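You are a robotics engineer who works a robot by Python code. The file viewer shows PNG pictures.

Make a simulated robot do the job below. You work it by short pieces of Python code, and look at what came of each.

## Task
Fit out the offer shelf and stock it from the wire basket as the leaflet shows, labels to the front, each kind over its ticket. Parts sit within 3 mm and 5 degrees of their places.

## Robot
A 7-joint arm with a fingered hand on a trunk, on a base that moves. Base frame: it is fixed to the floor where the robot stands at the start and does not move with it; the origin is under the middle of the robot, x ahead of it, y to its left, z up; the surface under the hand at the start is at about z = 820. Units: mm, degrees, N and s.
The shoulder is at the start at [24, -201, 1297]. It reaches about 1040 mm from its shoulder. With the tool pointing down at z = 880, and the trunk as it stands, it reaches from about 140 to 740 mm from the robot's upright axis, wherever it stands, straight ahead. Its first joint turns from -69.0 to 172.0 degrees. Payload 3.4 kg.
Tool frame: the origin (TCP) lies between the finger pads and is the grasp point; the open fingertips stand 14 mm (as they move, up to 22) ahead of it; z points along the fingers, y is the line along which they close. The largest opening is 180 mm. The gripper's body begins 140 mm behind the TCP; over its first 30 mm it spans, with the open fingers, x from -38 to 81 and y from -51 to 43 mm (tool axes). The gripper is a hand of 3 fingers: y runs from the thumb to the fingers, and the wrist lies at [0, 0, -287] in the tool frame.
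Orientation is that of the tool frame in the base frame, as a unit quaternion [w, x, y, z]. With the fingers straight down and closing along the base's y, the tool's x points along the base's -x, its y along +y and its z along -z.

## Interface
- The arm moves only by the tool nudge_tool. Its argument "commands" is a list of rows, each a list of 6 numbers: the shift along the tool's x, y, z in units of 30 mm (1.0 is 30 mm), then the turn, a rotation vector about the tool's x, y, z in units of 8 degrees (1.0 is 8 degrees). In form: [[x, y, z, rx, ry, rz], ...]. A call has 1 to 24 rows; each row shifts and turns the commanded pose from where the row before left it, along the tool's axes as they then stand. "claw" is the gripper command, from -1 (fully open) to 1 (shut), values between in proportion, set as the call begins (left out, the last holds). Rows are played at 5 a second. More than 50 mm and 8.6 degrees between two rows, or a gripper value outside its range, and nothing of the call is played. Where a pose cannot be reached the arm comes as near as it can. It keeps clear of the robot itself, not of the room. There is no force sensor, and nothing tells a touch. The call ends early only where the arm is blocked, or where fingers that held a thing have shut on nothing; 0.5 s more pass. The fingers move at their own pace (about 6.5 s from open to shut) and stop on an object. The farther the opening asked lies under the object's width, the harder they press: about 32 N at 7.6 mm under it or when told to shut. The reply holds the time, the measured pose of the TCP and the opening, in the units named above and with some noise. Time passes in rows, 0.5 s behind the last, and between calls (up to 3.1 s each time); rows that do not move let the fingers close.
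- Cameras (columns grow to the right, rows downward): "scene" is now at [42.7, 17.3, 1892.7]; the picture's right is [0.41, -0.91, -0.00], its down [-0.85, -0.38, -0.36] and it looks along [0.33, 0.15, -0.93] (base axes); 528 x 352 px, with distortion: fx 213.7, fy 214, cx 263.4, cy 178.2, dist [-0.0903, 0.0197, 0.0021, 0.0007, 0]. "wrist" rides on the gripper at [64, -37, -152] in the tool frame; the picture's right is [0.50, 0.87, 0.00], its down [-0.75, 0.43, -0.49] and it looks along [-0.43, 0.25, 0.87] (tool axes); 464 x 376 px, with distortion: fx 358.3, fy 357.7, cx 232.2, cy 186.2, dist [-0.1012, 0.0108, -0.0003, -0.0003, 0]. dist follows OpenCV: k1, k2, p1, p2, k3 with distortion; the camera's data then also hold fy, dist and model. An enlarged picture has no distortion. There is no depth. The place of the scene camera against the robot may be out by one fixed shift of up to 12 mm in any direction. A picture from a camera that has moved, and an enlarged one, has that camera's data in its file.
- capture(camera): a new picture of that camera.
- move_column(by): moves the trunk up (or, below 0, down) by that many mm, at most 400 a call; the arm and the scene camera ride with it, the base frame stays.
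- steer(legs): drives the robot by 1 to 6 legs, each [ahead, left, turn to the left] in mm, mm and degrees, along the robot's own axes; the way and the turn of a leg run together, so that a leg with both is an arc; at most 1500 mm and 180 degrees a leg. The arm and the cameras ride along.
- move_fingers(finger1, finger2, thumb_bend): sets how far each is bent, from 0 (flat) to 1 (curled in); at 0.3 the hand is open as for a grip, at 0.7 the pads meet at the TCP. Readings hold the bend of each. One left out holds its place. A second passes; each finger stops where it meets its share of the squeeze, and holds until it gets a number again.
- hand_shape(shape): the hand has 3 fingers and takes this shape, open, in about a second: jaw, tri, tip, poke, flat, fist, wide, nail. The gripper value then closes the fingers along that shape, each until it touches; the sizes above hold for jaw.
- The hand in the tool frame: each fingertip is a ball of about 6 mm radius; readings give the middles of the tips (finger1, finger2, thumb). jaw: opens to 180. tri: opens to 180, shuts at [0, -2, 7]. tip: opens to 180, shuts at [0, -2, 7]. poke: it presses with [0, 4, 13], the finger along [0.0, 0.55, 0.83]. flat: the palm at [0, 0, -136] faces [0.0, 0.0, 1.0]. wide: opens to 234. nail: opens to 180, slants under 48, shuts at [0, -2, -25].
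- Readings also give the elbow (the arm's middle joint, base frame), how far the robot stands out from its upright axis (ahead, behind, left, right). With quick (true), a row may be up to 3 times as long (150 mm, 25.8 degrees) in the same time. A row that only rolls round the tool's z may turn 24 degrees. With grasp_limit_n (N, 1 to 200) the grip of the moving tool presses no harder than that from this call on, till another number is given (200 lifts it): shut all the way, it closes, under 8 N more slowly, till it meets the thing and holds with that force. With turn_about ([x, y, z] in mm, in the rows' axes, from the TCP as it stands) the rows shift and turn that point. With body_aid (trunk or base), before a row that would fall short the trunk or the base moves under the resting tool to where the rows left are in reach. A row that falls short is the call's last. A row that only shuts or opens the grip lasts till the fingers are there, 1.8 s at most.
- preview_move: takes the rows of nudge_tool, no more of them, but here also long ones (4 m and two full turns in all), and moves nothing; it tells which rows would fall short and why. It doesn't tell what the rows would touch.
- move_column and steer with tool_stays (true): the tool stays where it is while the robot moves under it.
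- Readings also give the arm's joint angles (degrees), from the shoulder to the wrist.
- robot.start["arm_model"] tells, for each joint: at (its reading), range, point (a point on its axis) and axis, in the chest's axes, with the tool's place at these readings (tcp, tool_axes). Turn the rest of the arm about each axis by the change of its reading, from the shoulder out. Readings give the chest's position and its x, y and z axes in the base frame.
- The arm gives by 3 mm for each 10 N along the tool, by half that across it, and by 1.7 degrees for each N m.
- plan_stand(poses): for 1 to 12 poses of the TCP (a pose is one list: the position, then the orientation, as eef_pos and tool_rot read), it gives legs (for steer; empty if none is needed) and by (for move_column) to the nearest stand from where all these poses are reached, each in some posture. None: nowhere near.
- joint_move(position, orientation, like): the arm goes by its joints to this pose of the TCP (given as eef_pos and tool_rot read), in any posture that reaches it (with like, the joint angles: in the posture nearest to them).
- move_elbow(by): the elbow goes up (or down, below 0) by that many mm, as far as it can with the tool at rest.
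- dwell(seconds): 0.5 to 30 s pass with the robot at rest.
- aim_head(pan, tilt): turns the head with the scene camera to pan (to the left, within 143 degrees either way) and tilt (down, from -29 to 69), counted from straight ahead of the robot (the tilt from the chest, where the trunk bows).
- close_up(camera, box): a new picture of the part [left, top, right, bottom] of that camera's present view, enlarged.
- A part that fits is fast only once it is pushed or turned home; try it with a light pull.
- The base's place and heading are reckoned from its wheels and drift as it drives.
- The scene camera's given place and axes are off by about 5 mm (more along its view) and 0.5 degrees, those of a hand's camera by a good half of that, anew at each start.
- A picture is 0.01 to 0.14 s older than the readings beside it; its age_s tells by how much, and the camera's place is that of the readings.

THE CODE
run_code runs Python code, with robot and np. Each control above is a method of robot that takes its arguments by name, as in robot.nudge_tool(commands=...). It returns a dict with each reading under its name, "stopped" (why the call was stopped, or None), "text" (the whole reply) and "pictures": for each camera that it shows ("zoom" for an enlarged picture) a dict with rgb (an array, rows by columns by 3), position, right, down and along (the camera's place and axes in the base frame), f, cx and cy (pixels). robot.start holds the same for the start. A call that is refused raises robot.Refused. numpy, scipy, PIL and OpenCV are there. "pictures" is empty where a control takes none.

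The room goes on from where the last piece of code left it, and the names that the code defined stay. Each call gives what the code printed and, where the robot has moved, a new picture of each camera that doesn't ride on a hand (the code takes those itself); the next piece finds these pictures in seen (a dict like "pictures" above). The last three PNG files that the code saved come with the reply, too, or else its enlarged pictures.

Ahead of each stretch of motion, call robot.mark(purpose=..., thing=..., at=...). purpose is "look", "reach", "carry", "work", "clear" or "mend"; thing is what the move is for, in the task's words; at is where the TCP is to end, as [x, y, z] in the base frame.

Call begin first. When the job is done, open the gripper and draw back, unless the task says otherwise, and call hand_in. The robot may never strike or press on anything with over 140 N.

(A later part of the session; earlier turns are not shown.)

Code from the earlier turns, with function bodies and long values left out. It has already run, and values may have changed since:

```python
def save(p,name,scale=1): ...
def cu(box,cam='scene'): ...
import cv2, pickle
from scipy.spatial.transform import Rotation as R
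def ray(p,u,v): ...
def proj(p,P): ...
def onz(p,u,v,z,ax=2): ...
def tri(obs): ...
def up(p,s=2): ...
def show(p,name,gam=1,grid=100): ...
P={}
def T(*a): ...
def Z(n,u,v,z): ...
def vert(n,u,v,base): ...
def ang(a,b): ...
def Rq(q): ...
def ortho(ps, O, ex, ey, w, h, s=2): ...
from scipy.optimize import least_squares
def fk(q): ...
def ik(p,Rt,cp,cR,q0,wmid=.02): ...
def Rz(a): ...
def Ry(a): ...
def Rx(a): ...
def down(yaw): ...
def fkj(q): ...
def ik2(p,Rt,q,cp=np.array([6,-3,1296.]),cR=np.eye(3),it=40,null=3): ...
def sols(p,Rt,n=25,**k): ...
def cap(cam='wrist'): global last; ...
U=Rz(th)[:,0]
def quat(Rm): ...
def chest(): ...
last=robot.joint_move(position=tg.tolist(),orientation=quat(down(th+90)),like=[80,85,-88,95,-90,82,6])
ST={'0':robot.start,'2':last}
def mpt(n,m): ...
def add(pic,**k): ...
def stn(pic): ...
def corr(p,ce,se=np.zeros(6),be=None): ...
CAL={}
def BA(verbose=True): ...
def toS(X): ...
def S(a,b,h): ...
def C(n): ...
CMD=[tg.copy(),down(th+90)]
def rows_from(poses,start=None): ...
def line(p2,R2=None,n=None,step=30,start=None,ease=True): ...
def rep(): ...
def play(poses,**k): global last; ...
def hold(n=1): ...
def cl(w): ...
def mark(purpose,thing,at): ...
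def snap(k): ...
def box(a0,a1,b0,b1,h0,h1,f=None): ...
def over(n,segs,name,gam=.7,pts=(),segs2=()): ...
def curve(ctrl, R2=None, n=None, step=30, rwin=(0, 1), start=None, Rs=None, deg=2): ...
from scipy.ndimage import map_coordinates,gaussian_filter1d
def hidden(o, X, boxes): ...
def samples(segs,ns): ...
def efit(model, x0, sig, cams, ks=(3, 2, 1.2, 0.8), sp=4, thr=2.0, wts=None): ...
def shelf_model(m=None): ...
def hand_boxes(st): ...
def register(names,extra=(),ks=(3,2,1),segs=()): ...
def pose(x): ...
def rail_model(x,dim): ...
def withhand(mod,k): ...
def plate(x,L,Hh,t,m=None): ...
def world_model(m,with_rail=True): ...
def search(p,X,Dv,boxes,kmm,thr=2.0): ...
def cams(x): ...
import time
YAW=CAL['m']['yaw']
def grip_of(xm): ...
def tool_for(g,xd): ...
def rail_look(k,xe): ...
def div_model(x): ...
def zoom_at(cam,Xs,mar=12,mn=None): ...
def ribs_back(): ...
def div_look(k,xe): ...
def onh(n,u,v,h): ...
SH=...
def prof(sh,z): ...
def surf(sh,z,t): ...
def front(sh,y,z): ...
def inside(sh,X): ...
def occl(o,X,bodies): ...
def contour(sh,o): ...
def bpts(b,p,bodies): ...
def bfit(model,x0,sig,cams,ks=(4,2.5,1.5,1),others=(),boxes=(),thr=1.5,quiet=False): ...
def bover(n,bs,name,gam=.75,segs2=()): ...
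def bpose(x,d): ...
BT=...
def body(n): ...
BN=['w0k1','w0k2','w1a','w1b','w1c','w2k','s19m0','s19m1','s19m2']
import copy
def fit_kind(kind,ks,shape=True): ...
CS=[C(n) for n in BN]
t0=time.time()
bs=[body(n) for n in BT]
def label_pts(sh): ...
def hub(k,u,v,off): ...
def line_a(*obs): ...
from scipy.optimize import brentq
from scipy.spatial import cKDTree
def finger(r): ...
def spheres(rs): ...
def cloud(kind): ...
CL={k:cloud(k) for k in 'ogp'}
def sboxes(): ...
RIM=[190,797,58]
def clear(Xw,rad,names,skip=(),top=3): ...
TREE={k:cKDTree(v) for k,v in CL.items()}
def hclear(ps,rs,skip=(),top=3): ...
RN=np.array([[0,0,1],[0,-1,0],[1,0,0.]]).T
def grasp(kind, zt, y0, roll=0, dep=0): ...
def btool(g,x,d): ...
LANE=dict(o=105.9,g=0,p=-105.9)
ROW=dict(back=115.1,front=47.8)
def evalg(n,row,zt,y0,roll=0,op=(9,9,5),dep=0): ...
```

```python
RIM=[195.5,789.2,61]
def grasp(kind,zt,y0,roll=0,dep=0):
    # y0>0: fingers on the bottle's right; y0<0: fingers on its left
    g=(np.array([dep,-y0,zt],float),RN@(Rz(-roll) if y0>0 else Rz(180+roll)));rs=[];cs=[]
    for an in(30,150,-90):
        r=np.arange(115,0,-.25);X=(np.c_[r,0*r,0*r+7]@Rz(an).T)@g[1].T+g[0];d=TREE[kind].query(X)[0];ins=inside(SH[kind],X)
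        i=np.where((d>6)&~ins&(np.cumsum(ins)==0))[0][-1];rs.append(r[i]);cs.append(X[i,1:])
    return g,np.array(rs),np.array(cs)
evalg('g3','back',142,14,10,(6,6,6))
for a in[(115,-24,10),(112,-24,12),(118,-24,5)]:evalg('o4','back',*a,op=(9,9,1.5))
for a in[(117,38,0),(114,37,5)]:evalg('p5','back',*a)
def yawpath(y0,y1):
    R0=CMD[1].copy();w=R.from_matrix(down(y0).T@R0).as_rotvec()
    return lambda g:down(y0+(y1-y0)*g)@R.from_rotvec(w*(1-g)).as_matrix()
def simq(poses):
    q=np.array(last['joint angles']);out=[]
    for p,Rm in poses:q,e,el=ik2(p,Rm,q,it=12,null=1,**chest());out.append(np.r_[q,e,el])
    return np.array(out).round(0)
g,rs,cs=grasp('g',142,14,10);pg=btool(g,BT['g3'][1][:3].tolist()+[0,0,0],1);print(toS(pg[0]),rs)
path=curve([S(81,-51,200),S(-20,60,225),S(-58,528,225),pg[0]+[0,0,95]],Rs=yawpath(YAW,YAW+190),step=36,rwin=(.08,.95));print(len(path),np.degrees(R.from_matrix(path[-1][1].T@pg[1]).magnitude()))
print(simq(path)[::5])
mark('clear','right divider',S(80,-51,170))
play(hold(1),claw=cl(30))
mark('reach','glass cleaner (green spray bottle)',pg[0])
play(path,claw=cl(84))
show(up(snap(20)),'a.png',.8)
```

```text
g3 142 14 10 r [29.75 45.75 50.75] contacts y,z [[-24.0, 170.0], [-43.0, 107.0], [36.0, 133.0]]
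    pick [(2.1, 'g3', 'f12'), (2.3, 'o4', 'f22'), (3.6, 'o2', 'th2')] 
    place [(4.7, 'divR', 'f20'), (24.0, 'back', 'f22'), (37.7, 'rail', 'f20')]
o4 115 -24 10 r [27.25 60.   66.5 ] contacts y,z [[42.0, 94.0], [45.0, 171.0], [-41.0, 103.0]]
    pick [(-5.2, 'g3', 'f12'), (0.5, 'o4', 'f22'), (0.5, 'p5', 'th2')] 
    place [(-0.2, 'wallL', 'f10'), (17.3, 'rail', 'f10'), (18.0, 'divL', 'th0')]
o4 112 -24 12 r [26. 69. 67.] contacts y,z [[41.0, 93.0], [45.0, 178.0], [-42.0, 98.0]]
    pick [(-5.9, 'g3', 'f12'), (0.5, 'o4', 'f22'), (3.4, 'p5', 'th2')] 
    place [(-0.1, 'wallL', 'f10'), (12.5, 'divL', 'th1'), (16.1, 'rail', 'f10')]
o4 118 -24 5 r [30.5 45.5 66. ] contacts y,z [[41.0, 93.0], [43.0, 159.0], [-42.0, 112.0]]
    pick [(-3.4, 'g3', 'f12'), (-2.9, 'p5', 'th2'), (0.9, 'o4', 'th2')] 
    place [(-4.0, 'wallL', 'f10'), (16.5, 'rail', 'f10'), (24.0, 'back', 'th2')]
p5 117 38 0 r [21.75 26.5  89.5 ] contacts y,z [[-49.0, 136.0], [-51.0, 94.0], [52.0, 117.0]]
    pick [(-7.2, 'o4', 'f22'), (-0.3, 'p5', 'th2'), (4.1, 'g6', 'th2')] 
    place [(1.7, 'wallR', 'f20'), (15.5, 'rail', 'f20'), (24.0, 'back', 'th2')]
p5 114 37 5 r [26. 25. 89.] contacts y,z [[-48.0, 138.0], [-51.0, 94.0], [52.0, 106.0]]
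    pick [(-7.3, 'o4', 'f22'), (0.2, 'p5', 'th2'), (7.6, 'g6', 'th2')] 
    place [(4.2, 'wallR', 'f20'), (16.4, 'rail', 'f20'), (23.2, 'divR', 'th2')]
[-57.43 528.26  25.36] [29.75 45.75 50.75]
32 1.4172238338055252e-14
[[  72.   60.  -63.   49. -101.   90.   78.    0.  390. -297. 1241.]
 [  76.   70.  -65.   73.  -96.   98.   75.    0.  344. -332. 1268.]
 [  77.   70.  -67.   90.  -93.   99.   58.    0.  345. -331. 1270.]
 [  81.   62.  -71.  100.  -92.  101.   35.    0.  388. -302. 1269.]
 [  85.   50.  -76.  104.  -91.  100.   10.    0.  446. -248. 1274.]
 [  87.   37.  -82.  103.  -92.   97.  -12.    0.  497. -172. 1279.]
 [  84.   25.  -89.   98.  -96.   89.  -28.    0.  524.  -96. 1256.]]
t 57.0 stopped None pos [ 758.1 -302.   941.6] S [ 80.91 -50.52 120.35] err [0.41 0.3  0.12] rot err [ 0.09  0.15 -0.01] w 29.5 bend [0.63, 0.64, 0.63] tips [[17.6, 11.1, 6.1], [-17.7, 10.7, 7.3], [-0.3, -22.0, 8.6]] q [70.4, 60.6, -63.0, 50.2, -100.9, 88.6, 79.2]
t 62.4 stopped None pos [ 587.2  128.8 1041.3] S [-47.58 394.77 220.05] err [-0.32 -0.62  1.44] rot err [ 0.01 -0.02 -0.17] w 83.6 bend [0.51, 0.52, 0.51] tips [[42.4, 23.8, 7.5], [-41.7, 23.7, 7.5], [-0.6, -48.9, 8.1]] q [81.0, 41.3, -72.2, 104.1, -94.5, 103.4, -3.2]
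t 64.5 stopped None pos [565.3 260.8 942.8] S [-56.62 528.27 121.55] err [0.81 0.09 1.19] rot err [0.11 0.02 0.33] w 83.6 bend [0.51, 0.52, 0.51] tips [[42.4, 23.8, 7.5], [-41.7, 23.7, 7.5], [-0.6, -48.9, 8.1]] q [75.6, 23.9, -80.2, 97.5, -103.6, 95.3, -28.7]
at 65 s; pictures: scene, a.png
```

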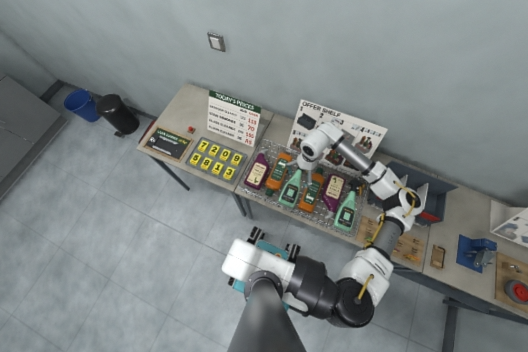

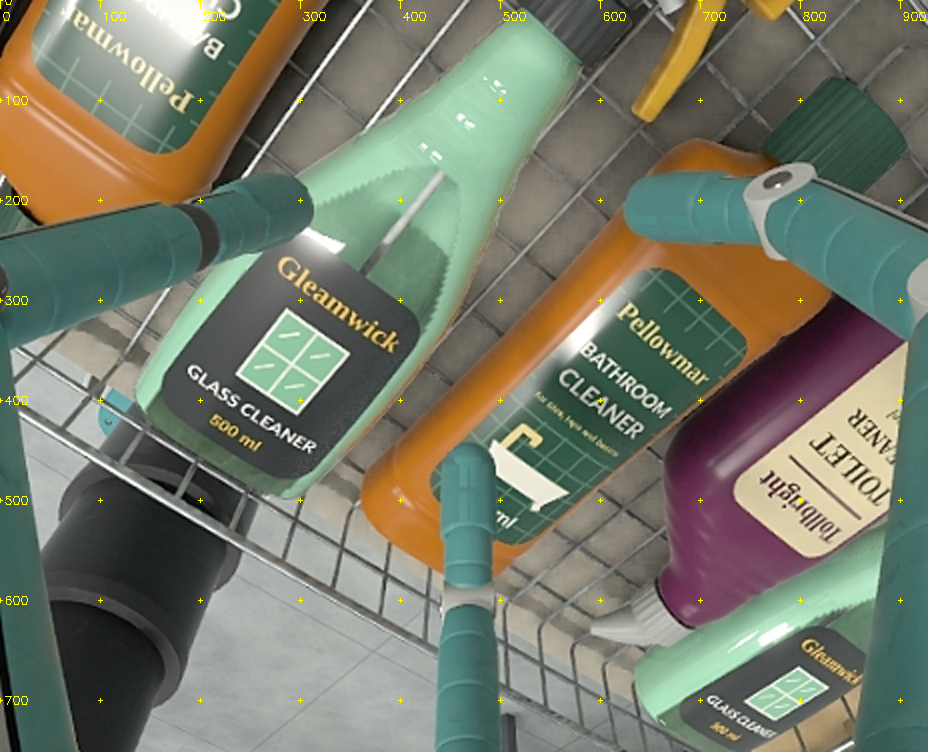

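```python
def hand_boxes(st):
    p=np.array(st['eef_pos']);Rm=Rq(st['tool_rot']);B=[]
    for tp,an in zip(st['fingertips'],(30,150,-90)):
        c=finger(np.hypot(tp[0],tp[1]))
        for a,b in zip(c,c[1:]):
            a=np.array([a[0],0,a[1]]);b=np.array([b[0],0,b[1]]);d=b-a;L=np.linalg.norm(d);Rl=Rm@Rz(an)@Ry(np.degrees(np.arctan2(d[0],d[2])))
            B.append((Rl,p+Rm@Rz(an)@a,(-11,-11,-9),(11,11,L+9)))
    return B+[(Rm,p,(-48,-48,-350),(48,48,-137))]
def wpic(k,s,box):
    n=f'w{k}{s}';P[n]=up(cu(box,'wrist'));P[n]['occ']=hand_boxes(ST[str(k)]);return n
ns=[wpic(20,'a',[0,0,320,270]),wpic(20,'b',[170,30,463,330])]
bs=[body(n) for n in('o2','o4','p5')]
se=bfit(lambda x:bs,np.zeros(6),[2,2,2,.2,.2,.2],lambda x:[corr(P[n],CAL['we'],x) for n in ns]);CAL['se']['w20']=se
print('cam in tool by cmd',CMD[1].T@(P['w20']['position']-CMD[0]))
bover('w20a',[body(n) for n in BT],'a.png');bover('w20b',[body(n) for n in BT],'b.png')
def bend(r):return float(.3+(96-r)/225)
def radii():return np.array([np.hypot(*t[:2]) for t in last['fingertips']])
def fingers(rs):
    global last
    last=robot.move_fingers(**{k:bend(r) for k,r in zip(('finger1','finger2','thumb_bend'),rs) if r is not None});rep();print('   radii',radii(),'asked',rs)
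fingers(rs+[9,6,6])
```

```text
n [44, 108, 15, 177, 97] med 0.5 inl 0.91 x [ 0.72 -0.59  1.11 -0.    0.11  0.08] sd [0.51 0.36 0.23 0.07 0.1  0.04]
cam in tool by cmd [  63.43  -36.22 -151.49]
t 65.4 stopped None pos [565.2 260.6 942.8] S [-56.74 528.08 121.55] err [ 0.71 -0.11  1.19] rot err [-0.11 -0.02  0.2 ] w 71.1 bend [0.55, 0.49, 0.47] tips [[34.6, 19.9, 7.5], [-45.4, 26.6, 6.9], [0.4, -58.2, 8.1]] q [75.5, 24.0, -80.2, 97.6, -103.6, 95.2, -28.7]
   radii [39.91 52.62 58.2 ] asked [38.75 51.75 56.75]
at 65 s; pictures: scene, a.png, b.png
```

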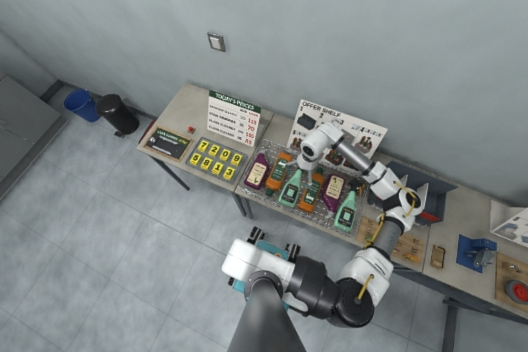

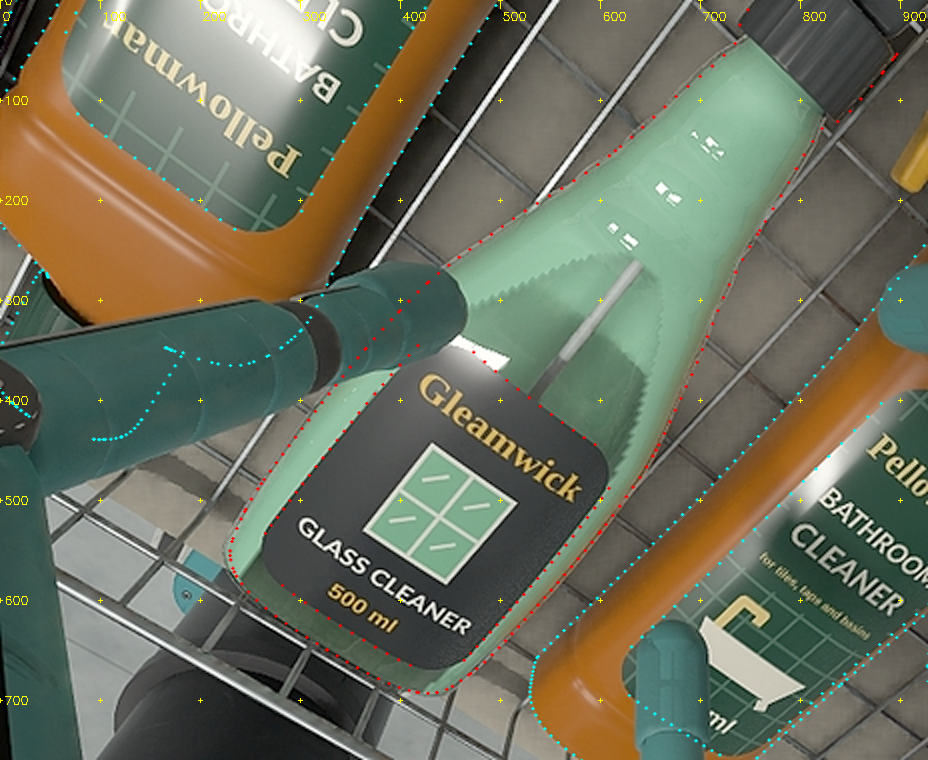

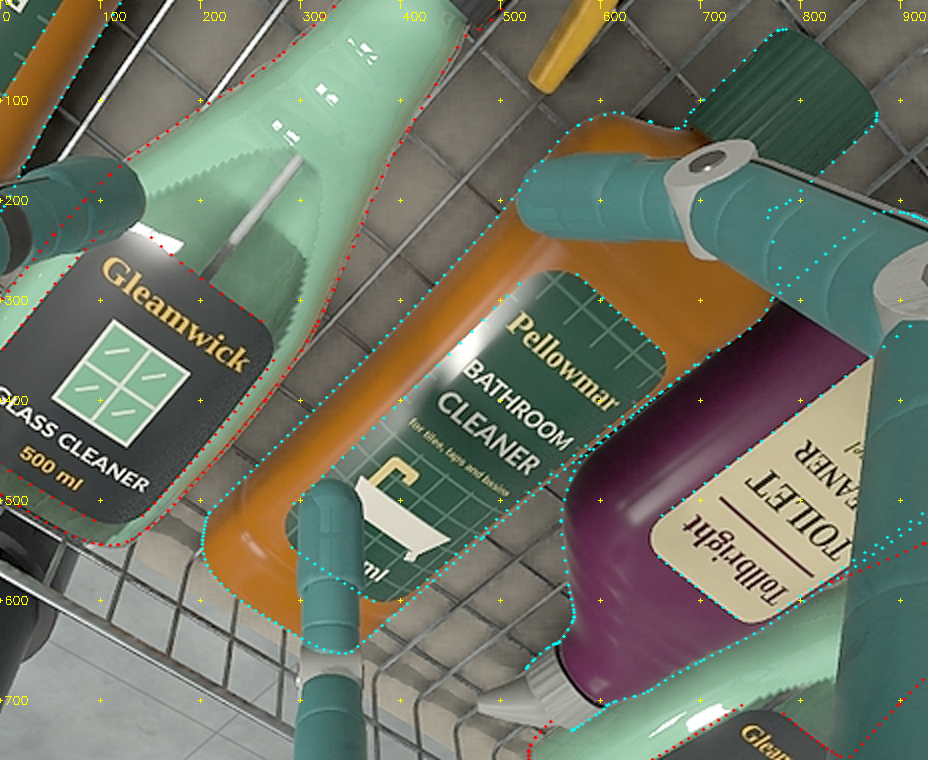

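```python
def bend(r):return float(.3+(97-r)/225)
CS=CS+[C('w20a'),C('w20b')];fit_kind('g',(2,1.2))
play(line(pg[0]+[0,0,1],pg[1],n=7),grasp_limit_n=200)
snap(21);n=wpic(21,'a',[0,0,463,375]);bover(n,[body('g3')],'a.png')
err=np.array(last['eef_pos'])-CMD[0]
if np.abs(err).max()<3.5:
    fingers(rs-[9,9,8])
    snap(22);n=wpic(22,'a',[0,0,463,375]);bover(n,[body('g3')],'b.png')
```

```text
n [68, 272, 122, 129, 144, 237, 18, 171, 239, 176, 277, 12, 102, 267, 199, 138, 6] med 0.65 inl 0.86
g3 [-199.35  542.23   25.4    -1.14   -0.58    0.11]
g6 [-199.65  250.94   24.46    0.03   -0.54   -0.04]
t 67.6 stopped None pos [563.8 260.6 847.5] S [-58.14 528.22  26.25] err [-0.69 -0.11 -0.11] rot err [-0.11 -0.02  0.2 ] w 71.1 bend [0.55, 0.49, 0.47] tips [[34.6, 19.9, 7.5], [-45.4, 26.6, 6.9], [0.4, -58.2, 8.1]] q [68.8, 23.6, -84.8, 93.6, -110.5, 87.6, -30.9]
t 68.9 stopped None pos [565.4 260.9 847.4] S [-56.51 528.36  26.15] err [ 0.91  0.19 -0.21] rot err [-0.11 -0.02  0.09] w 38.1 bend [0.66, 0.58, 0.54] tips [[13.8, 10.3, 5.4], [-28.9, 17.0, 6.7], [-0.6, -42.0, 7.3]] q [68.8, 23.6, -84.8, 93.7, -110.5, 87.6, -30.8]
   radii [17.22 33.53 42.  ] asked [20.75 36.75 42.75]
at 69 s; pictures: scene, a.png, b.png
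```

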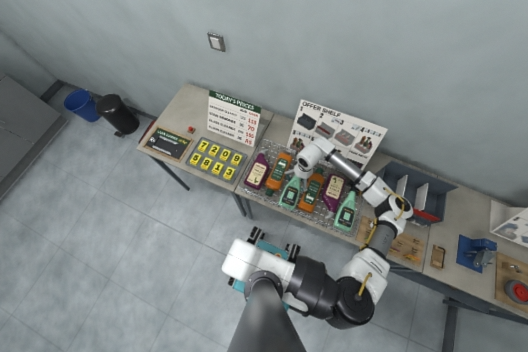

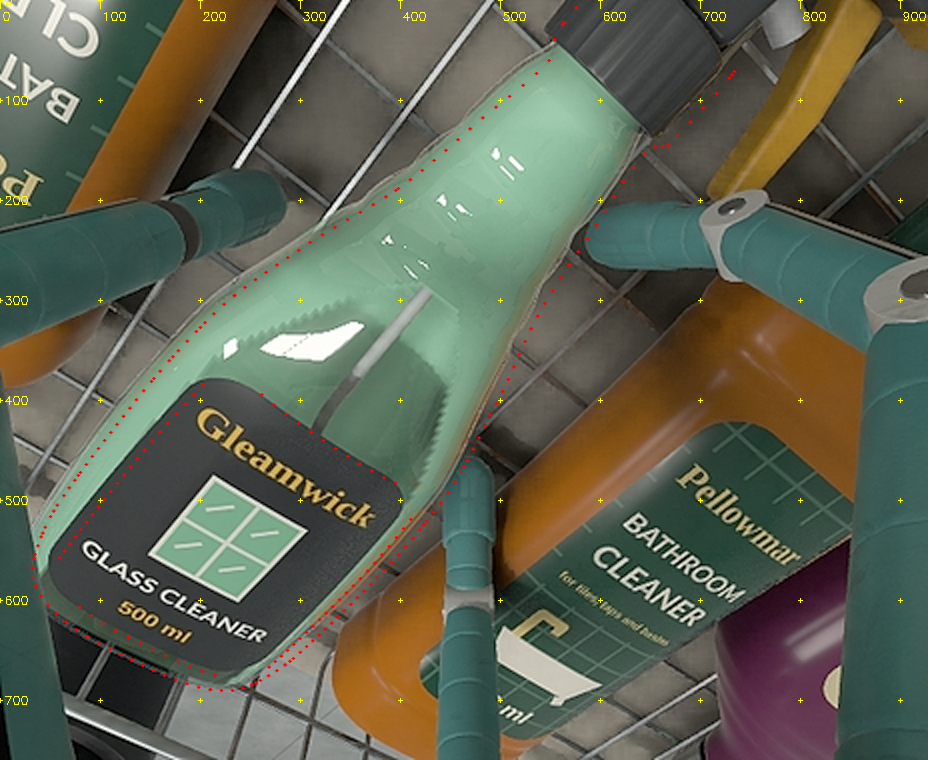

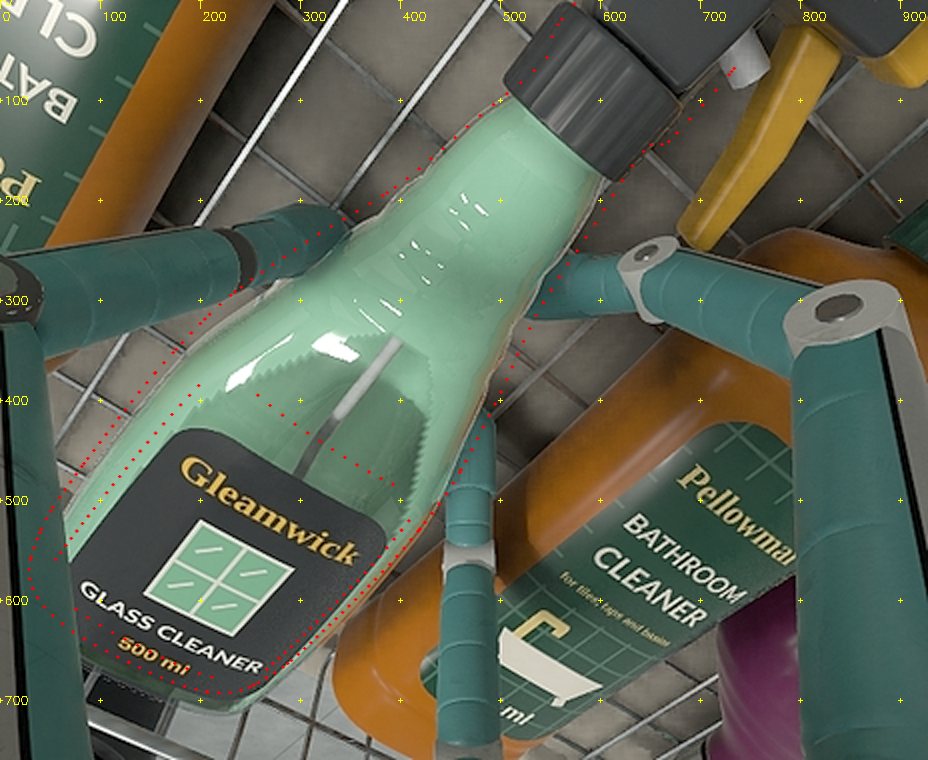

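```python
def spic(k,s,Xs,mar=8):
    n=f's{k}{s}';P[n]=zoom_at('scene',Xs,mar);P[n]['occ']=hand_boxes(ST[str(k)]);return n
def bcorners(n):
    sh,Rm,p=body(n);return CL[n[0]][::97]@Rm.T+p
def fitb(n,pics,ks=(6,4,2.5,1.5,1),sig=(4,4,4,3,3,3),x0=None,boxes=()):
    d=BT[n][0];cs=[C(p) for p in pics]
    x=bfit(lambda x:[(SH[n[0]],*bpose(x,d))],BT[n][1] if x0 is None else x0,sig,lambda x:cs,ks=ks,others=[body(m) for m in BT if m!=n],boxes=boxes);return x
def tips_in(n,st=None):
    st=st or last;sh,Rm,p=body(n);X=(np.array(st['fingertips'])@Rq(st['tool_rot']).T+st['eef_pos']-p)@Rm;print('tips in bottle',X.round(1).tolist(),'dist',TREE[n[0]].query(X)[0])
print(fitb('g3',['w21a']))
ns=spic(22,'a',bcorners('g3'),12)
x=fitb('g3',['w22a',ns],x0=[-203,543,33,0,0,0]);BT['g3'][1]=x;tips_in('g3')
bover('w22a',[body('g3')],'a.png');bover(ns,[body('g3'),body('o4'),body('o2')],'b.png');print(last['text'])
```

```text
n [104] med 0.91 inl 0.84 x [-198.36  545.23   28.36    0.63    0.37    0.02] sd [0.27 0.34 1.52 0.57 0.64 0.15]
[-198.36  545.23   28.36    0.63    0.37    0.02]
  n [54, 181] med 1.05 inl 0.77 x [-207.72  540.67   32.44    8.51    0.72    1.18] sd [0.22 0.27 1.17 0.64 0.53 0.15]
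tips in bottle [[6.2, -24.8, 166.2], [6.0, -38.1, 125.1], [15.8, 23.8, 144.0]] dist [5.68 5.69 3.34]
time_s: 68.9
eef_pos: [565.4, 260.9, 847.4]
tool_rot: [0.001, 0.991, 0.136, 0.0]
width: 38.1
shape: fingers
bend: [0.66, 0.58, 0.54]
fingertips: [[13.8, 10.3, 5.4], [-28.9, 17.0, 6.7], [-0.6, -42.0, 7.3]]
joint angles: [68.8, 23.6, -84.8, 93.7, -110.5, 87.6, -30.8]
elbow: [499.4, -87.3, 1159.0]
trunk travel left (down, up): [-403.0, 140.0]
robot x, y, heading: [109.6, 205.0, 5.5]
stands out: [567.0, 290.0, 265.0, 399.0]
chest position: [119.3, 200.8, 1298.1]
chest axes: [[0.9956, 0.0922, -0.0172], [-0.0922, 0.9957, 0.0026], [0.0174, -0.0011, 0.9998]]
head pan, tilt: [24.0, 68.8]
at 69 s; pictures: a.png, b.png
```

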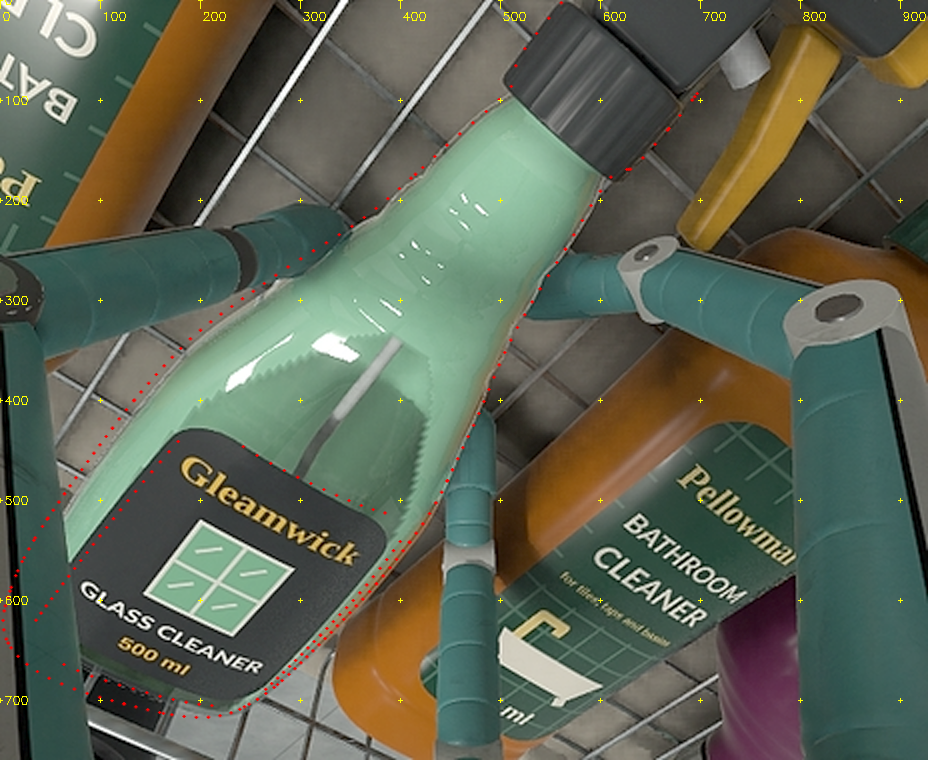

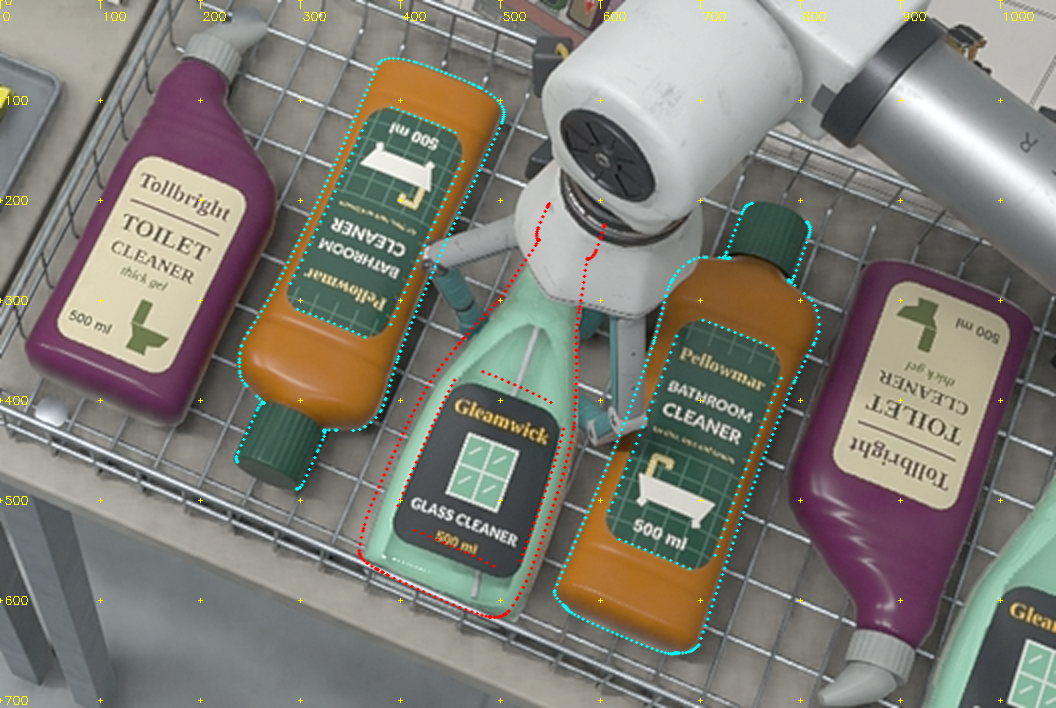

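```python
LS=4.
def lgrid(sh,m=8):
    lw,z0,z1=sh['lab'];y,z=np.meshgrid(np.arange(lw+m,-lw-m,-1/LS),np.arange(z1+m,z0-m,-1/LS));yc=np.clip(y,-lw,lw);X=front(sh,yc.ravel(),z.ravel());X[:,1]=y.ravel();return X.reshape(y.shape+(3,))
def unwrap(p,b):
    sh,Rm,t=b;X=lgrid(sh);uv=proj(p,X.reshape(-1,3)@Rm.T+t).reshape(X.shape[:2]+(2,)).astype(np.float32)
    return cv2.remap(cv2.cvtColor(p['rgb'],cv2.COLOR_RGB2GRAY),uv[...,0],uv[...,1],cv2.INTER_LINEAR).astype(np.float32),uv,X
def hp(im):return cv2.GaussianBlur(im,(0,0),1.6)-cv2.GaussianBlur(im,(0,0),8)
BT0={n:copy.deepcopy(BT[n]) for n in BT};BT0['g3'][1]=np.array([-199.35,542.23,25.4,-1.14,-.58,.11])
def body0(n):return (SH[n[0]],*bpose(BT0[n][1],BT0[n][0]))
TM=dict(g=unwrap(C('w20a'),body0('g3'))[0],o=unwrap(C('w1b'),body0('o4'))[0],p=unwrap(C('w1a'),body0('p5'))[0])
def lmatch(p,b,kind,sr):
    im,uv,X=unwrap(p,b);A=hp(TM[kind]);B=hp(im);h=24;sr=int(sr*LS);out=[];Bp=cv2.copyMakeBorder(B,sr,sr,sr,sr,cv2.BORDER_CONSTANT,value=0)
    for i in range(48,A.shape[0]-47,26):
        for j in range(56,A.shape[1]-55,26):
            t=A[i-h:i+h+1,j-h:j+h+1];gy,gx=np.gradient(t);ev=np.linalg.eigvalsh([[(gx*gx).mean(),(gx*gy).mean()],[(gx*gy).mean(),(gy*gy).mean()]])
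            if ev[0]<3:continue
            m=cv2.matchTemplate(Bp[i-h:i+h+1+2*sr,j-h:j+h+1+2*sr],t,cv2.TM_CCOEFF_NORMED);_,mx,_,(u,v)=cv2.minMaxLoc(m)
            if mx<.72 or not(0<u<2*sr and 0<v<2*sr):continue
            sub=lambda a,b,c:.5*(a-c)/(a-2*b+c-1e-9);uu=j+u-sr+sub(*m[v,u-1:u+2]);vv=i+v-sr+sub(*m[v-1:v+2,u])
            if 0<uu<A.shape[1]-1 and 0<vv<A.shape[0]-1:out.append(np.r_[X[i,j],[map_coordinates(uv[...,c],[[vv],[uu]],order=1)[0] for c in(0,1)]])
    return np.array(out).reshape(-1,5)
def fitb(n,pics,x0=None,sig=(4,4,4,3,3,3),boxes=(),srs=(14,7,3),ks=(2.5,1.5,1)):
    d=BT[n][0];cs=[C(p) for p in pics];sh=SH[n[0]];x=np.array(BT[n][1] if x0 is None else x0,float);x0=x.copy();sig=np.array(sig,float);oth=[body(m) for m in BT if m!=n]
    for sr,k in [(s_,None) for s_ in srs]+[(2,k) for k in ks]:
        b=(sh,*bpose(x,d));L=[lmatch(p,b,n[0],sr) for p in cs];M=[];sc=[max(2,.5*p['f']/np.linalg.norm(b[2]+b[1][:,2]*90-p['position'])) for p in cs]
        if k:
            for p,w_ in zip(cs,sc):
                z,t,X,D,ok=bpts(b,p,[b]+oth);ii=np.where(ok)[0]
                if len(ii):
                    i,q,nn=search(p,X[ii],D[ii],boxes,k,1.5)
                    if len(i):M.append((p,w_,(X[ii[i]]-b[2])@b[1],q,nn))
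        def f(y):
            Rm,t=bpose(y,d)
            return np.concatenate([((proj(p,l[:,:3]@Rm.T+t)-l[:,3:])/w_).ravel() for p,l,w_ in zip(cs,L,sc) if len(l)]+[((proj(p,X@Rm.T+t)-q)*nn).sum(1)/w_ for p,w_,X,q,nn in M]+[(y-x0)/sig*.25]*16)
        if k is None:x=least_squares(f,x,loss='soft_l1',x_scale=sig).x
        s_=least_squares(f,x,loss='cauchy',f_scale=.8,x_scale=sig);x=s_.x
    r=s_.fun[:-96];print(' ',n,pics,'lab',[len(l) for l in L],'edge',[len(m[2]) for m in M],'inl',(np.abs(r)<1).mean().round(2),'x',x,'sd',np.sqrt(np.diag(np.linalg.pinv(s_.jac.T@s_.jac))));return x
fitb('g3',['w21a'],x0=BT0['g3'][1])
fitb('g3',['w22a']);x=fitb('g3',['w22a','s22a']);BT['g3'][1]=x;tips_in('g3');fitb('o4',['s22a'])
bover('w22a',[body('g3')],'a.png');bover('s22a',[body('g3')],'b.png')
```

```text
g3 ['w21a'] lab [83] edge [104] inl 0.88 x [-198.88  545.23   24.07   -0.71   -0.84   -0.01] sd [0.23 0.2  0.26 0.28 0.15 0.08]
  g3 ['w22a'] lab [83] edge [56] inl 0.96 x [-210.54  537.56   23.37   -0.48   -1.77    2.07] sd [0.29 0.22 0.28 0.3  0.17 0.08]
  g3 ['w22a', 's22a'] lab [83, 81] edge [65, 195] inl 0.84 x [-211.68  535.58   22.53   -2.09   -1.62    2.54] sd [0.15 0.19 0.27 0.27 0.19 0.08]
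tips in bottle [[7.3, -22.3, 169.6], [7.9, -34.6, 128.1], [6.8, 27.6, 148.4]] dist [4.31 3.75 3.66]
  o4 ['s22a'] lab [127] edge [232] inl 0.97 x [-188.78  446.03   26.65   -0.34   -0.02    0.11] sd [0.56 0.24 1.67 0.36 0.27 0.08]
at 69 s; pictures: a.png, b.png
```

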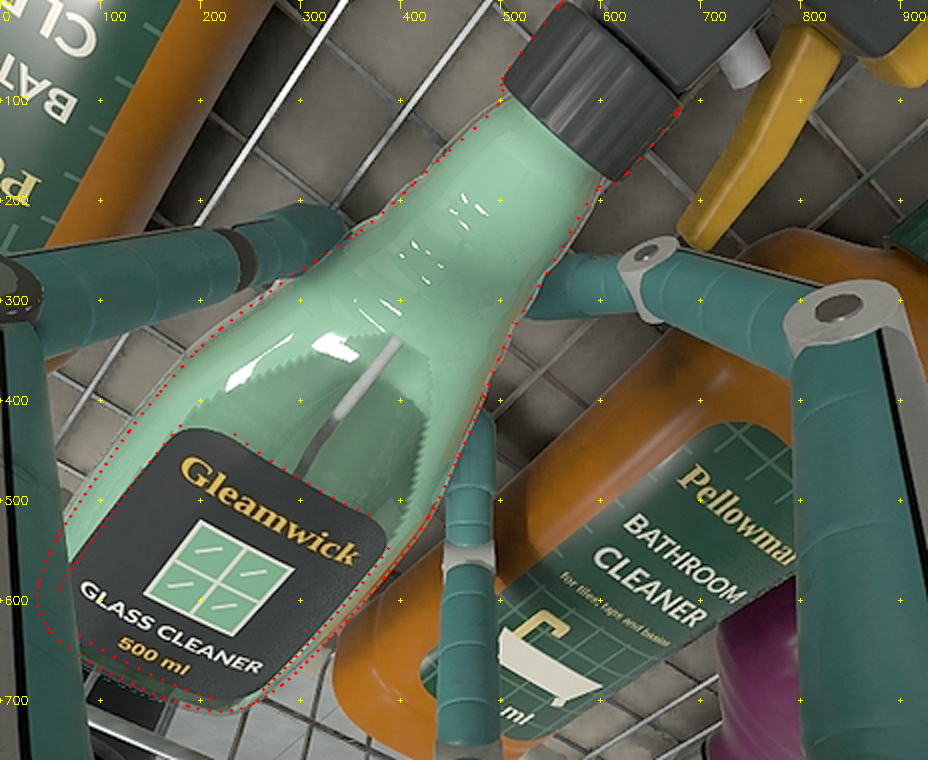

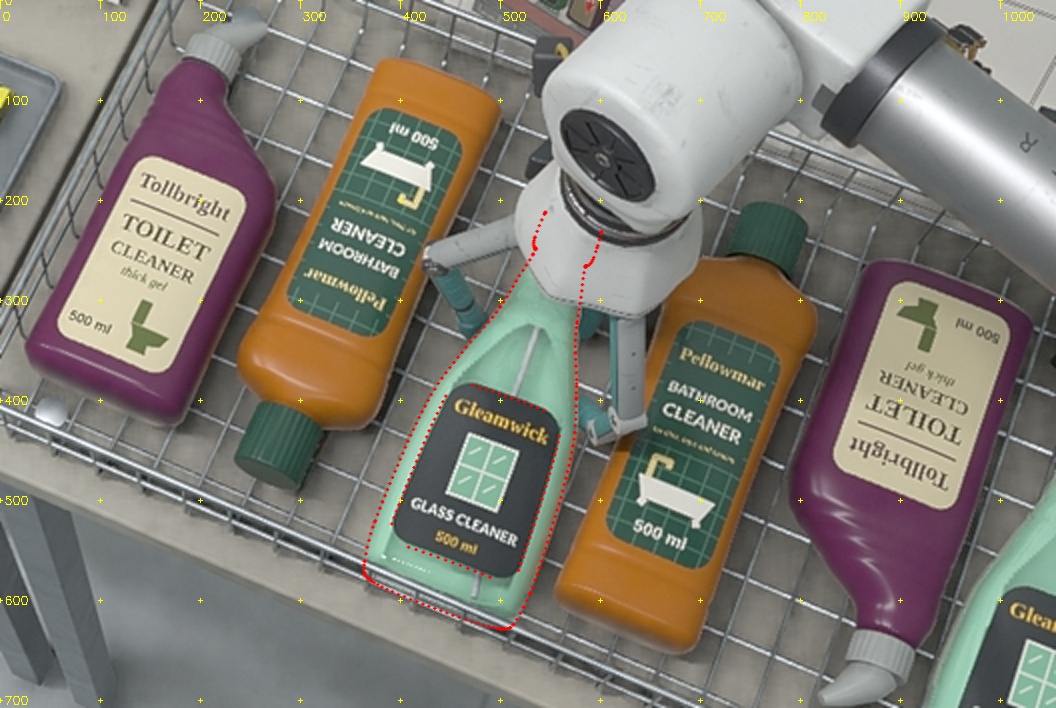

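```python
fingers([None,None,35])
snap(23);x=fitb('g3',[wpic(23,'a',[0,0,463,375])]);BT['g3'][1]=x;tips_in('g3')
mark('carry','glass cleaner (green spray bottle)',S(115,-14,212))
play(line(CMD[0]+4*U+[0,0,20],n=3))
snap(24);x=fitb('g3',[wpic(24,'a',[0,0,463,375])],x0=x+[4,0,20,0,0,0]);BT['g3'][1]=x;tips_in('g3')
bover('w24a',[body('g3')],'a.png')
```

```text
t 69.8 stopped None pos [565.2 260.5 847.6] S [-56.75 527.98  26.35] err [ 0.71 -0.21 -0.01] rot err [ 0.1   0.13 -0.03] w 41.7 bend [0.59, 0.53, 0.58] tips [[26.1, 16.0, 9.1], [-38.5, 24.4, 8.5], [-0.5, -33.9, 7.6]] q [68.8, 23.7, -84.7, 93.7, -110.4, 87.6, -30.8]
   radii [30.61 45.58 33.9 ] asked [None, None, 35]
  g3 ['w23a'] lab [83] edge [45] inl 0.98 x [-211.03  535.24   23.8    -0.89   -1.7     0.08] sd [0.33 0.25 0.3  0.34 0.17 0.08]
tips in bottle [[12.3, -18.6, 182.4], [10.1, -38.0, 120.3], [8.9, 25.9, 147.7]] dist [5.51 5.15 2.65]
t 71.6 stopped None pos [569.3 261.6 868.9] S [-52.56 528.68  47.65] err [0.82 0.51 1.29] rot err [ 0.21  0.14 -0.03] w 37.1 bend [0.61, 0.54, 0.56] tips [[26.8, 6.5, 6.8], [-38.2, 20.1, 8.0], [0.0, -38.8, 8.0]] q [70.3, 23.8, -83.7, 93.9, -108.8, 89.1, -31.0]
  g3 ['w24a'] lab [83] edge [102] inl 0.94 x [-209.49  532.04   21.74   -0.05  -10.07    2.6 ] sd [0.32 0.23 0.33 0.32 0.17 0.06]
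tips in bottle [[13.5, -13.5, 184.5], [3.8, -35.3, 122.5], [8.6, 28.0, 152.5]] dist [2.74 2.01 5.71]
at 72 s; pictures: scene, a.png
```

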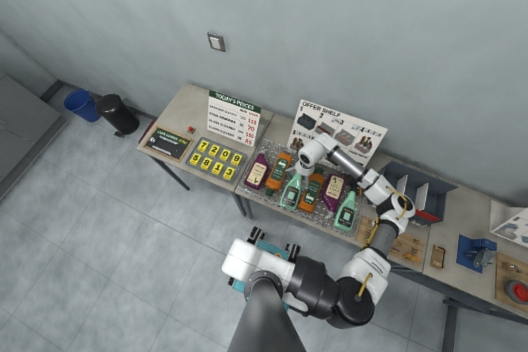

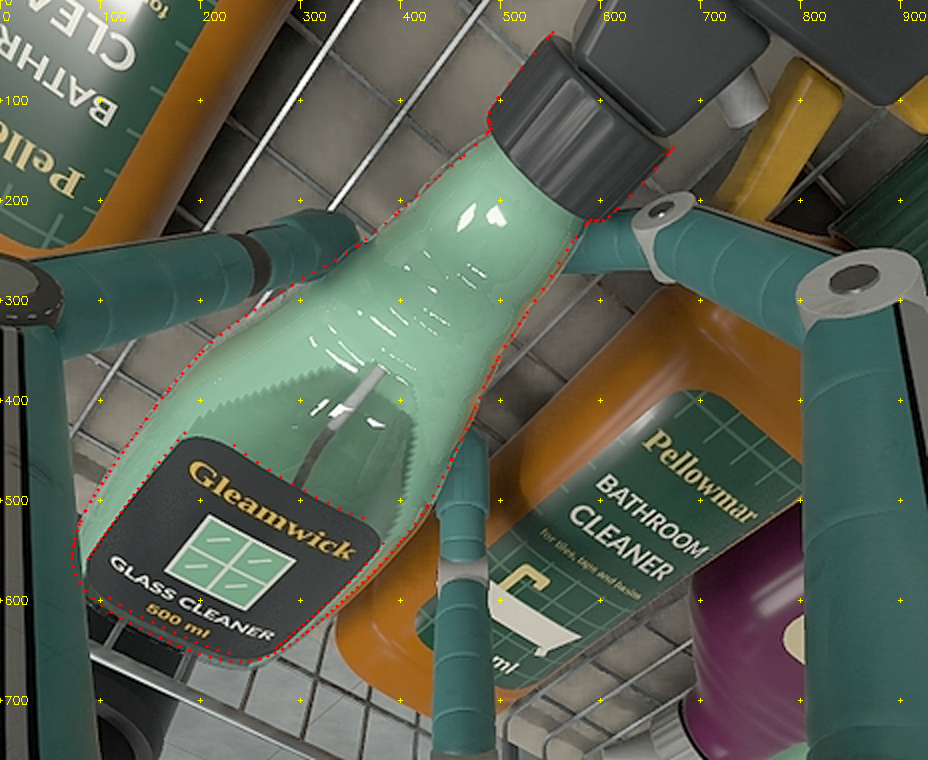

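```python
mark('mend','glass cleaner (green spray bottle)',CMD[0]+8*U-[0,0,19])
play(line(CMD[0]+8*U-[0,0,19],n=3))
snap(25);x=fitb('g3',[wpic(25,'a',[0,0,463,375]),spic(25,'a',bcorners('g3'),12)],x0=[-204,534,24,0,-1,2]);BT['g3'][1]=x;tips_in('g3')
bover('w25a',[body('g3')],'a.png')
from scipy.optimize import minimize
def normal(kind,X):
    sh=SH[kind]
    def F(X):w,t,c,n=prof(sh,np.clip([X[2]],0,sh['z'][-1]))[:,0];return (abs(X[0]/t)**n+abs((X[1]-c)/w)**n)**(1/n)
    g=np.array([F(X+e*1.5)-F(X-e*1.5) for e in np.eye(3)]);return g/np.linalg.norm(g)
RR=np.arange(110,3,-.5);FG=np.array([finger(r) for r in RR])
def grasp(kind,zt,y0,roll=0,pitch=0,dep=0):
    Rg=Ry(pitch)@RN@(Rz(-roll) if y0>0 else Rz(180+roll));g=(np.array([0,-y0,zt],float)+dep*Rg[:,2],Rg);rs=[];cs=[]
    for an in(30,150,-90):
        q=FG[:,3,None]+(FG[:,2,None]-FG[:,3,None])*np.linspace(0,.5,5)[None,:,None];X=(np.stack([q[...,0],0*q[...,0],q[...,1]],-1).reshape(-1,3)@Rz(an).T)@Rg.T+g[0]
        d,j=TREE[kind].query(X);d=np.where(inside(SH[kind],X),-1,d).reshape(len(RR),5);hit=np.where(d.min(1)<5)[0]
        if not len(hit) or hit[0]==0:return None
        i=hit[0];rs.append(RR[i]);cs.append(CL[kind][j.reshape(len(RR),5)[i,d[i].argmin()]])
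    return g,np.array(rs),np.array(cs)
def need_mu(kind,cs,com,gv):
    N=np.array([-normal(kind,c) for c in cs]);A=np.zeros((7,9))
    for i in range(3):r=cs[i]-com;A[:3,3*i:3*i+3]=np.eye(3);A[3:6,3*i:3*i+3]=np.array([[0,-r[2],r[1]],[r[2],0,-r[0]],[-r[1],r[0],0]])/50
    A[6,6:]=N[2];b=np.r_[-5.6*np.array(gv),0,0,0,28];f0=np.linalg.lstsq(A,b,rcond=None)[0];Z_=np.linalg.svd(A)[2][7:].T
    def c(u):f=(f0+Z_@u).reshape(3,3);fn=(f*N).sum(1);return (np.linalg.norm(f-fn[:,None]*N,axis=1)/np.maximum(fn,.01)).max()
    return minimize(c,[0,0],method='Nelder-Mead',options=dict(initial_simplex=[[0,0],[3,0],[0,3]],maxfev=60)).fun
COM=dict(g=[(0,0,78),(0,0,96)],o=[(0,0,100),(0,0,112)],p=[(0,2,78),(0,4,88)])
def score(n,row,a,op=(6,6,5)):
    r=grasp(n[0],*a)
    if r is None:return None
    g,rs,cs=r;cl_=hclear(btool(g,[ROW[row],LANE[n[0]],58.1,0,0,0],0),rs+op,skip=[m for m in BT if BT[m][0]!=0 or m==n],top=1)[0]
    return round(max(need_mu(n[0],cs,np.array(c),[1,0,0]) for c in COM[n[0]]),2),round(need_mu(n[0],cs,np.array(COM[n[0]][0]),[0,0,-1]),2),cl_,a,rs,cs[:,[0,2]].round(0).tolist()
print(score('g3','back',(142,14,10,0,0)),score('g3','back',(155,8,10,0,0)))
for pitch in(0,15,25,35):
  for y0 in(22,28,34):
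    for roll in(0,10):
        for zt in range(92,160,4):
            s_=score('g3','back',(zt,y0,roll,pitch,-3))
            if s_ and s_[2][0]>-1:print(*s_);break
```

```text
t 73.5 stopped None pos [576.5 259.6 850. ] S [-45.59 525.99  28.75] err [ 0.06 -2.27  1.39] rot err [0.08 0.24 0.09] w 35.1 bend [0.62, 0.55, 0.57] tips [[25.6, 5.5, 7.4], [-36.7, 17.7, 7.9], [0.2, -36.5, 8.1]] q [69.2, 23.3, -84.4, 91.2, -109.8, 87.3, -33.0]
  g3 ['w25a', 's25a'] lab [77, 81] edge [94, 202] inl 0.84 x [-204.85  530.4    20.83   -2.6    -3.32    3.4 ] sd [0.16 0.18 0.27 0.25 0.2  0.09]
tips in bottle [[10.8, -16.1, 184.5], [8.6, -35.5, 124.1], [7.8, 22.6, 154.4]] dist [2.95 3.56 1.16]
None None
0.79 0.46 (0.7, 'divR', 'f20') (144, 22, 0, 0, -3) [11.5 40.  53. ] [[3.0, 152.0], [4.0, 108.0], [3.0, 142.0]]
0.42 0.36 (-0.7, 'divR', 'f20') (128, 22, 10, 0, -3) [22. 33. 63.] [[3.0, 148.0], [4.0, 102.0], [4.0, 116.0]]
1.15 0.48 (3.3, 'divR', 'f20') (140, 28, 0, 0, -3) [ 5.5 21.5 60.5] [[3.0, 144.0], [4.0, 120.0], [3.0, 138.0]]
0.48 0.36 (1.4, 'divR', 'f20') (124, 28, 10, 0, -3) [15.  22.5 70.5] [[3.0, 136.0], [4.0, 106.0], [4.0, 110.0]]
0.57 0.35 (0.8, 'divR', 'f20') (116, 34, 10, 0, -3) [10.  13.5 78.5] [[4.0, 124.0], [4.0, 104.0], [4.0, 102.0]]
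0.74 0.46 (1.2, 'divR', 'f21') (132, 22, 0, 15, -3) [16.5 44.5 57.5] [[7.0, 144.0], [-5.0, 94.0], [3.0, 130.0]]
0.46 0.35 (1.8, 'divR', 'f22') (120, 22, 10, 15, -3) [25. 35. 65.] [[8.0, 140.0], [-4.0, 92.0], [1.0, 108.0]]
0.7 0.42 (0.1, 'divR', 'f21') (124, 28, 0, 15, -3) [13.  32.5 66. ] [[6.0, 132.0], [-4.0, 96.0], [4.0, 122.0]]
0.4 0.27 (-0.1, 'divR', 'f22') (112, 28, 10, 15, -3) [20.5 26.  73. ] [[7.0, 128.0], [-2.0, 92.0], [1.0, 98.0]]
0.74 0.39 (0.0, 'divR', 'f21') (116, 34, 0, 15, -3) [ 8.5 20.  74.5] [[5.0, 120.0], [-0.0, 98.0], [4.0, 114.0]]
0.41 0.23 (1.7, 'divR', 'f22') (108, 34, 10, 15, -3) [14.  16.  79.5] [[7.0, 118.0], [1.0, 94.0], [-0.0, 94.0]]
0.81 0.53 (1.8, 'divR', 'f22') (124, 22, 0, 25, -3) [19.5 43.5 60. ] [[9.0, 136.0], [-10.0, 88.0], [4.0, 122.0]]
0.58 0.37 (-0.2, 'divR', 'f22') (112, 22, 10, 25, -3) [27.  35.5 66.5] [[12.0, 132.0], [-7.0, 86.0], [-2.0, 100.0]]
0.65 0.43 (-0.5, 'divR', 'f22') (116, 28, 0, 25, -3) [15.5 33.  68.5] [[8.0, 126.0], [-9.0, 88.0], [4.0, 114.0]]
0.43 0.27 (1.4, 'divR', 'f22') (108, 28, 10, 25, -3) [21.5 26.5 73.5] [[10.0, 124.0], [-5.0, 88.0], [-2.0, 94.0]]
0.66 0.4 (2.4, 'divR', 'f21') (112, 34, 0, 25, -3) [10.  21.  75.5] [[7.0, 116.0], [-4.0, 94.0], [4.0, 110.0]]
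0.35 0.22 (2.7, 'divR', 'f22') (104, 34, 10, 25, -3) [15.5 17.  80. ] [[8.0, 114.0], [-2.0, 90.0], [-2.0, 90.0]]
0.85 0.64 (0.9, 'divR', 'f22') (116, 22, 0, 35, -3) [21.5 40.5 63. ] [[11.0, 128.0], [-15.0, 84.0], [3.0, 112.0]]
0.56 0.38 (-0.3, 'divR', 'f22') (108, 22, 10, 35, -3) [26.5 34.5 67. ] [[14.0, 124.0], [-10.0, 84.0], [-4.0, 96.0]]
0.64 0.49 (2.2, 'divR', 'f22') (112, 28, 0, 35, -3) [17.  31.5 70. ] [[11.0, 120.0], [-10.0, 86.0], [3.0, 108.0]]
0.4 0.26 (0.3, 'divR', 'f22') (104, 28, 10, 35, -3) [22.5 26.5 74. ] [[12.0, 118.0], [-7.0, 84.0], [-4.0, 90.0]]
0.48 0.35 (0.4, 'divR', 'f22') (104, 34, 0, 35, -3) [13.  22.  77.5] [[9.0, 110.0], [-7.0, 86.0], [3.0, 100.0]]
0.31 0.23 (1.6, 'divR', 'f22') (100, 34, 10, 35, -3) [17.  17.5 80.5] [[10.0, 110.0], [-4.0, 86.0], [-5.0, 86.0]]
at 73 s; pictures: scene, a.png
```

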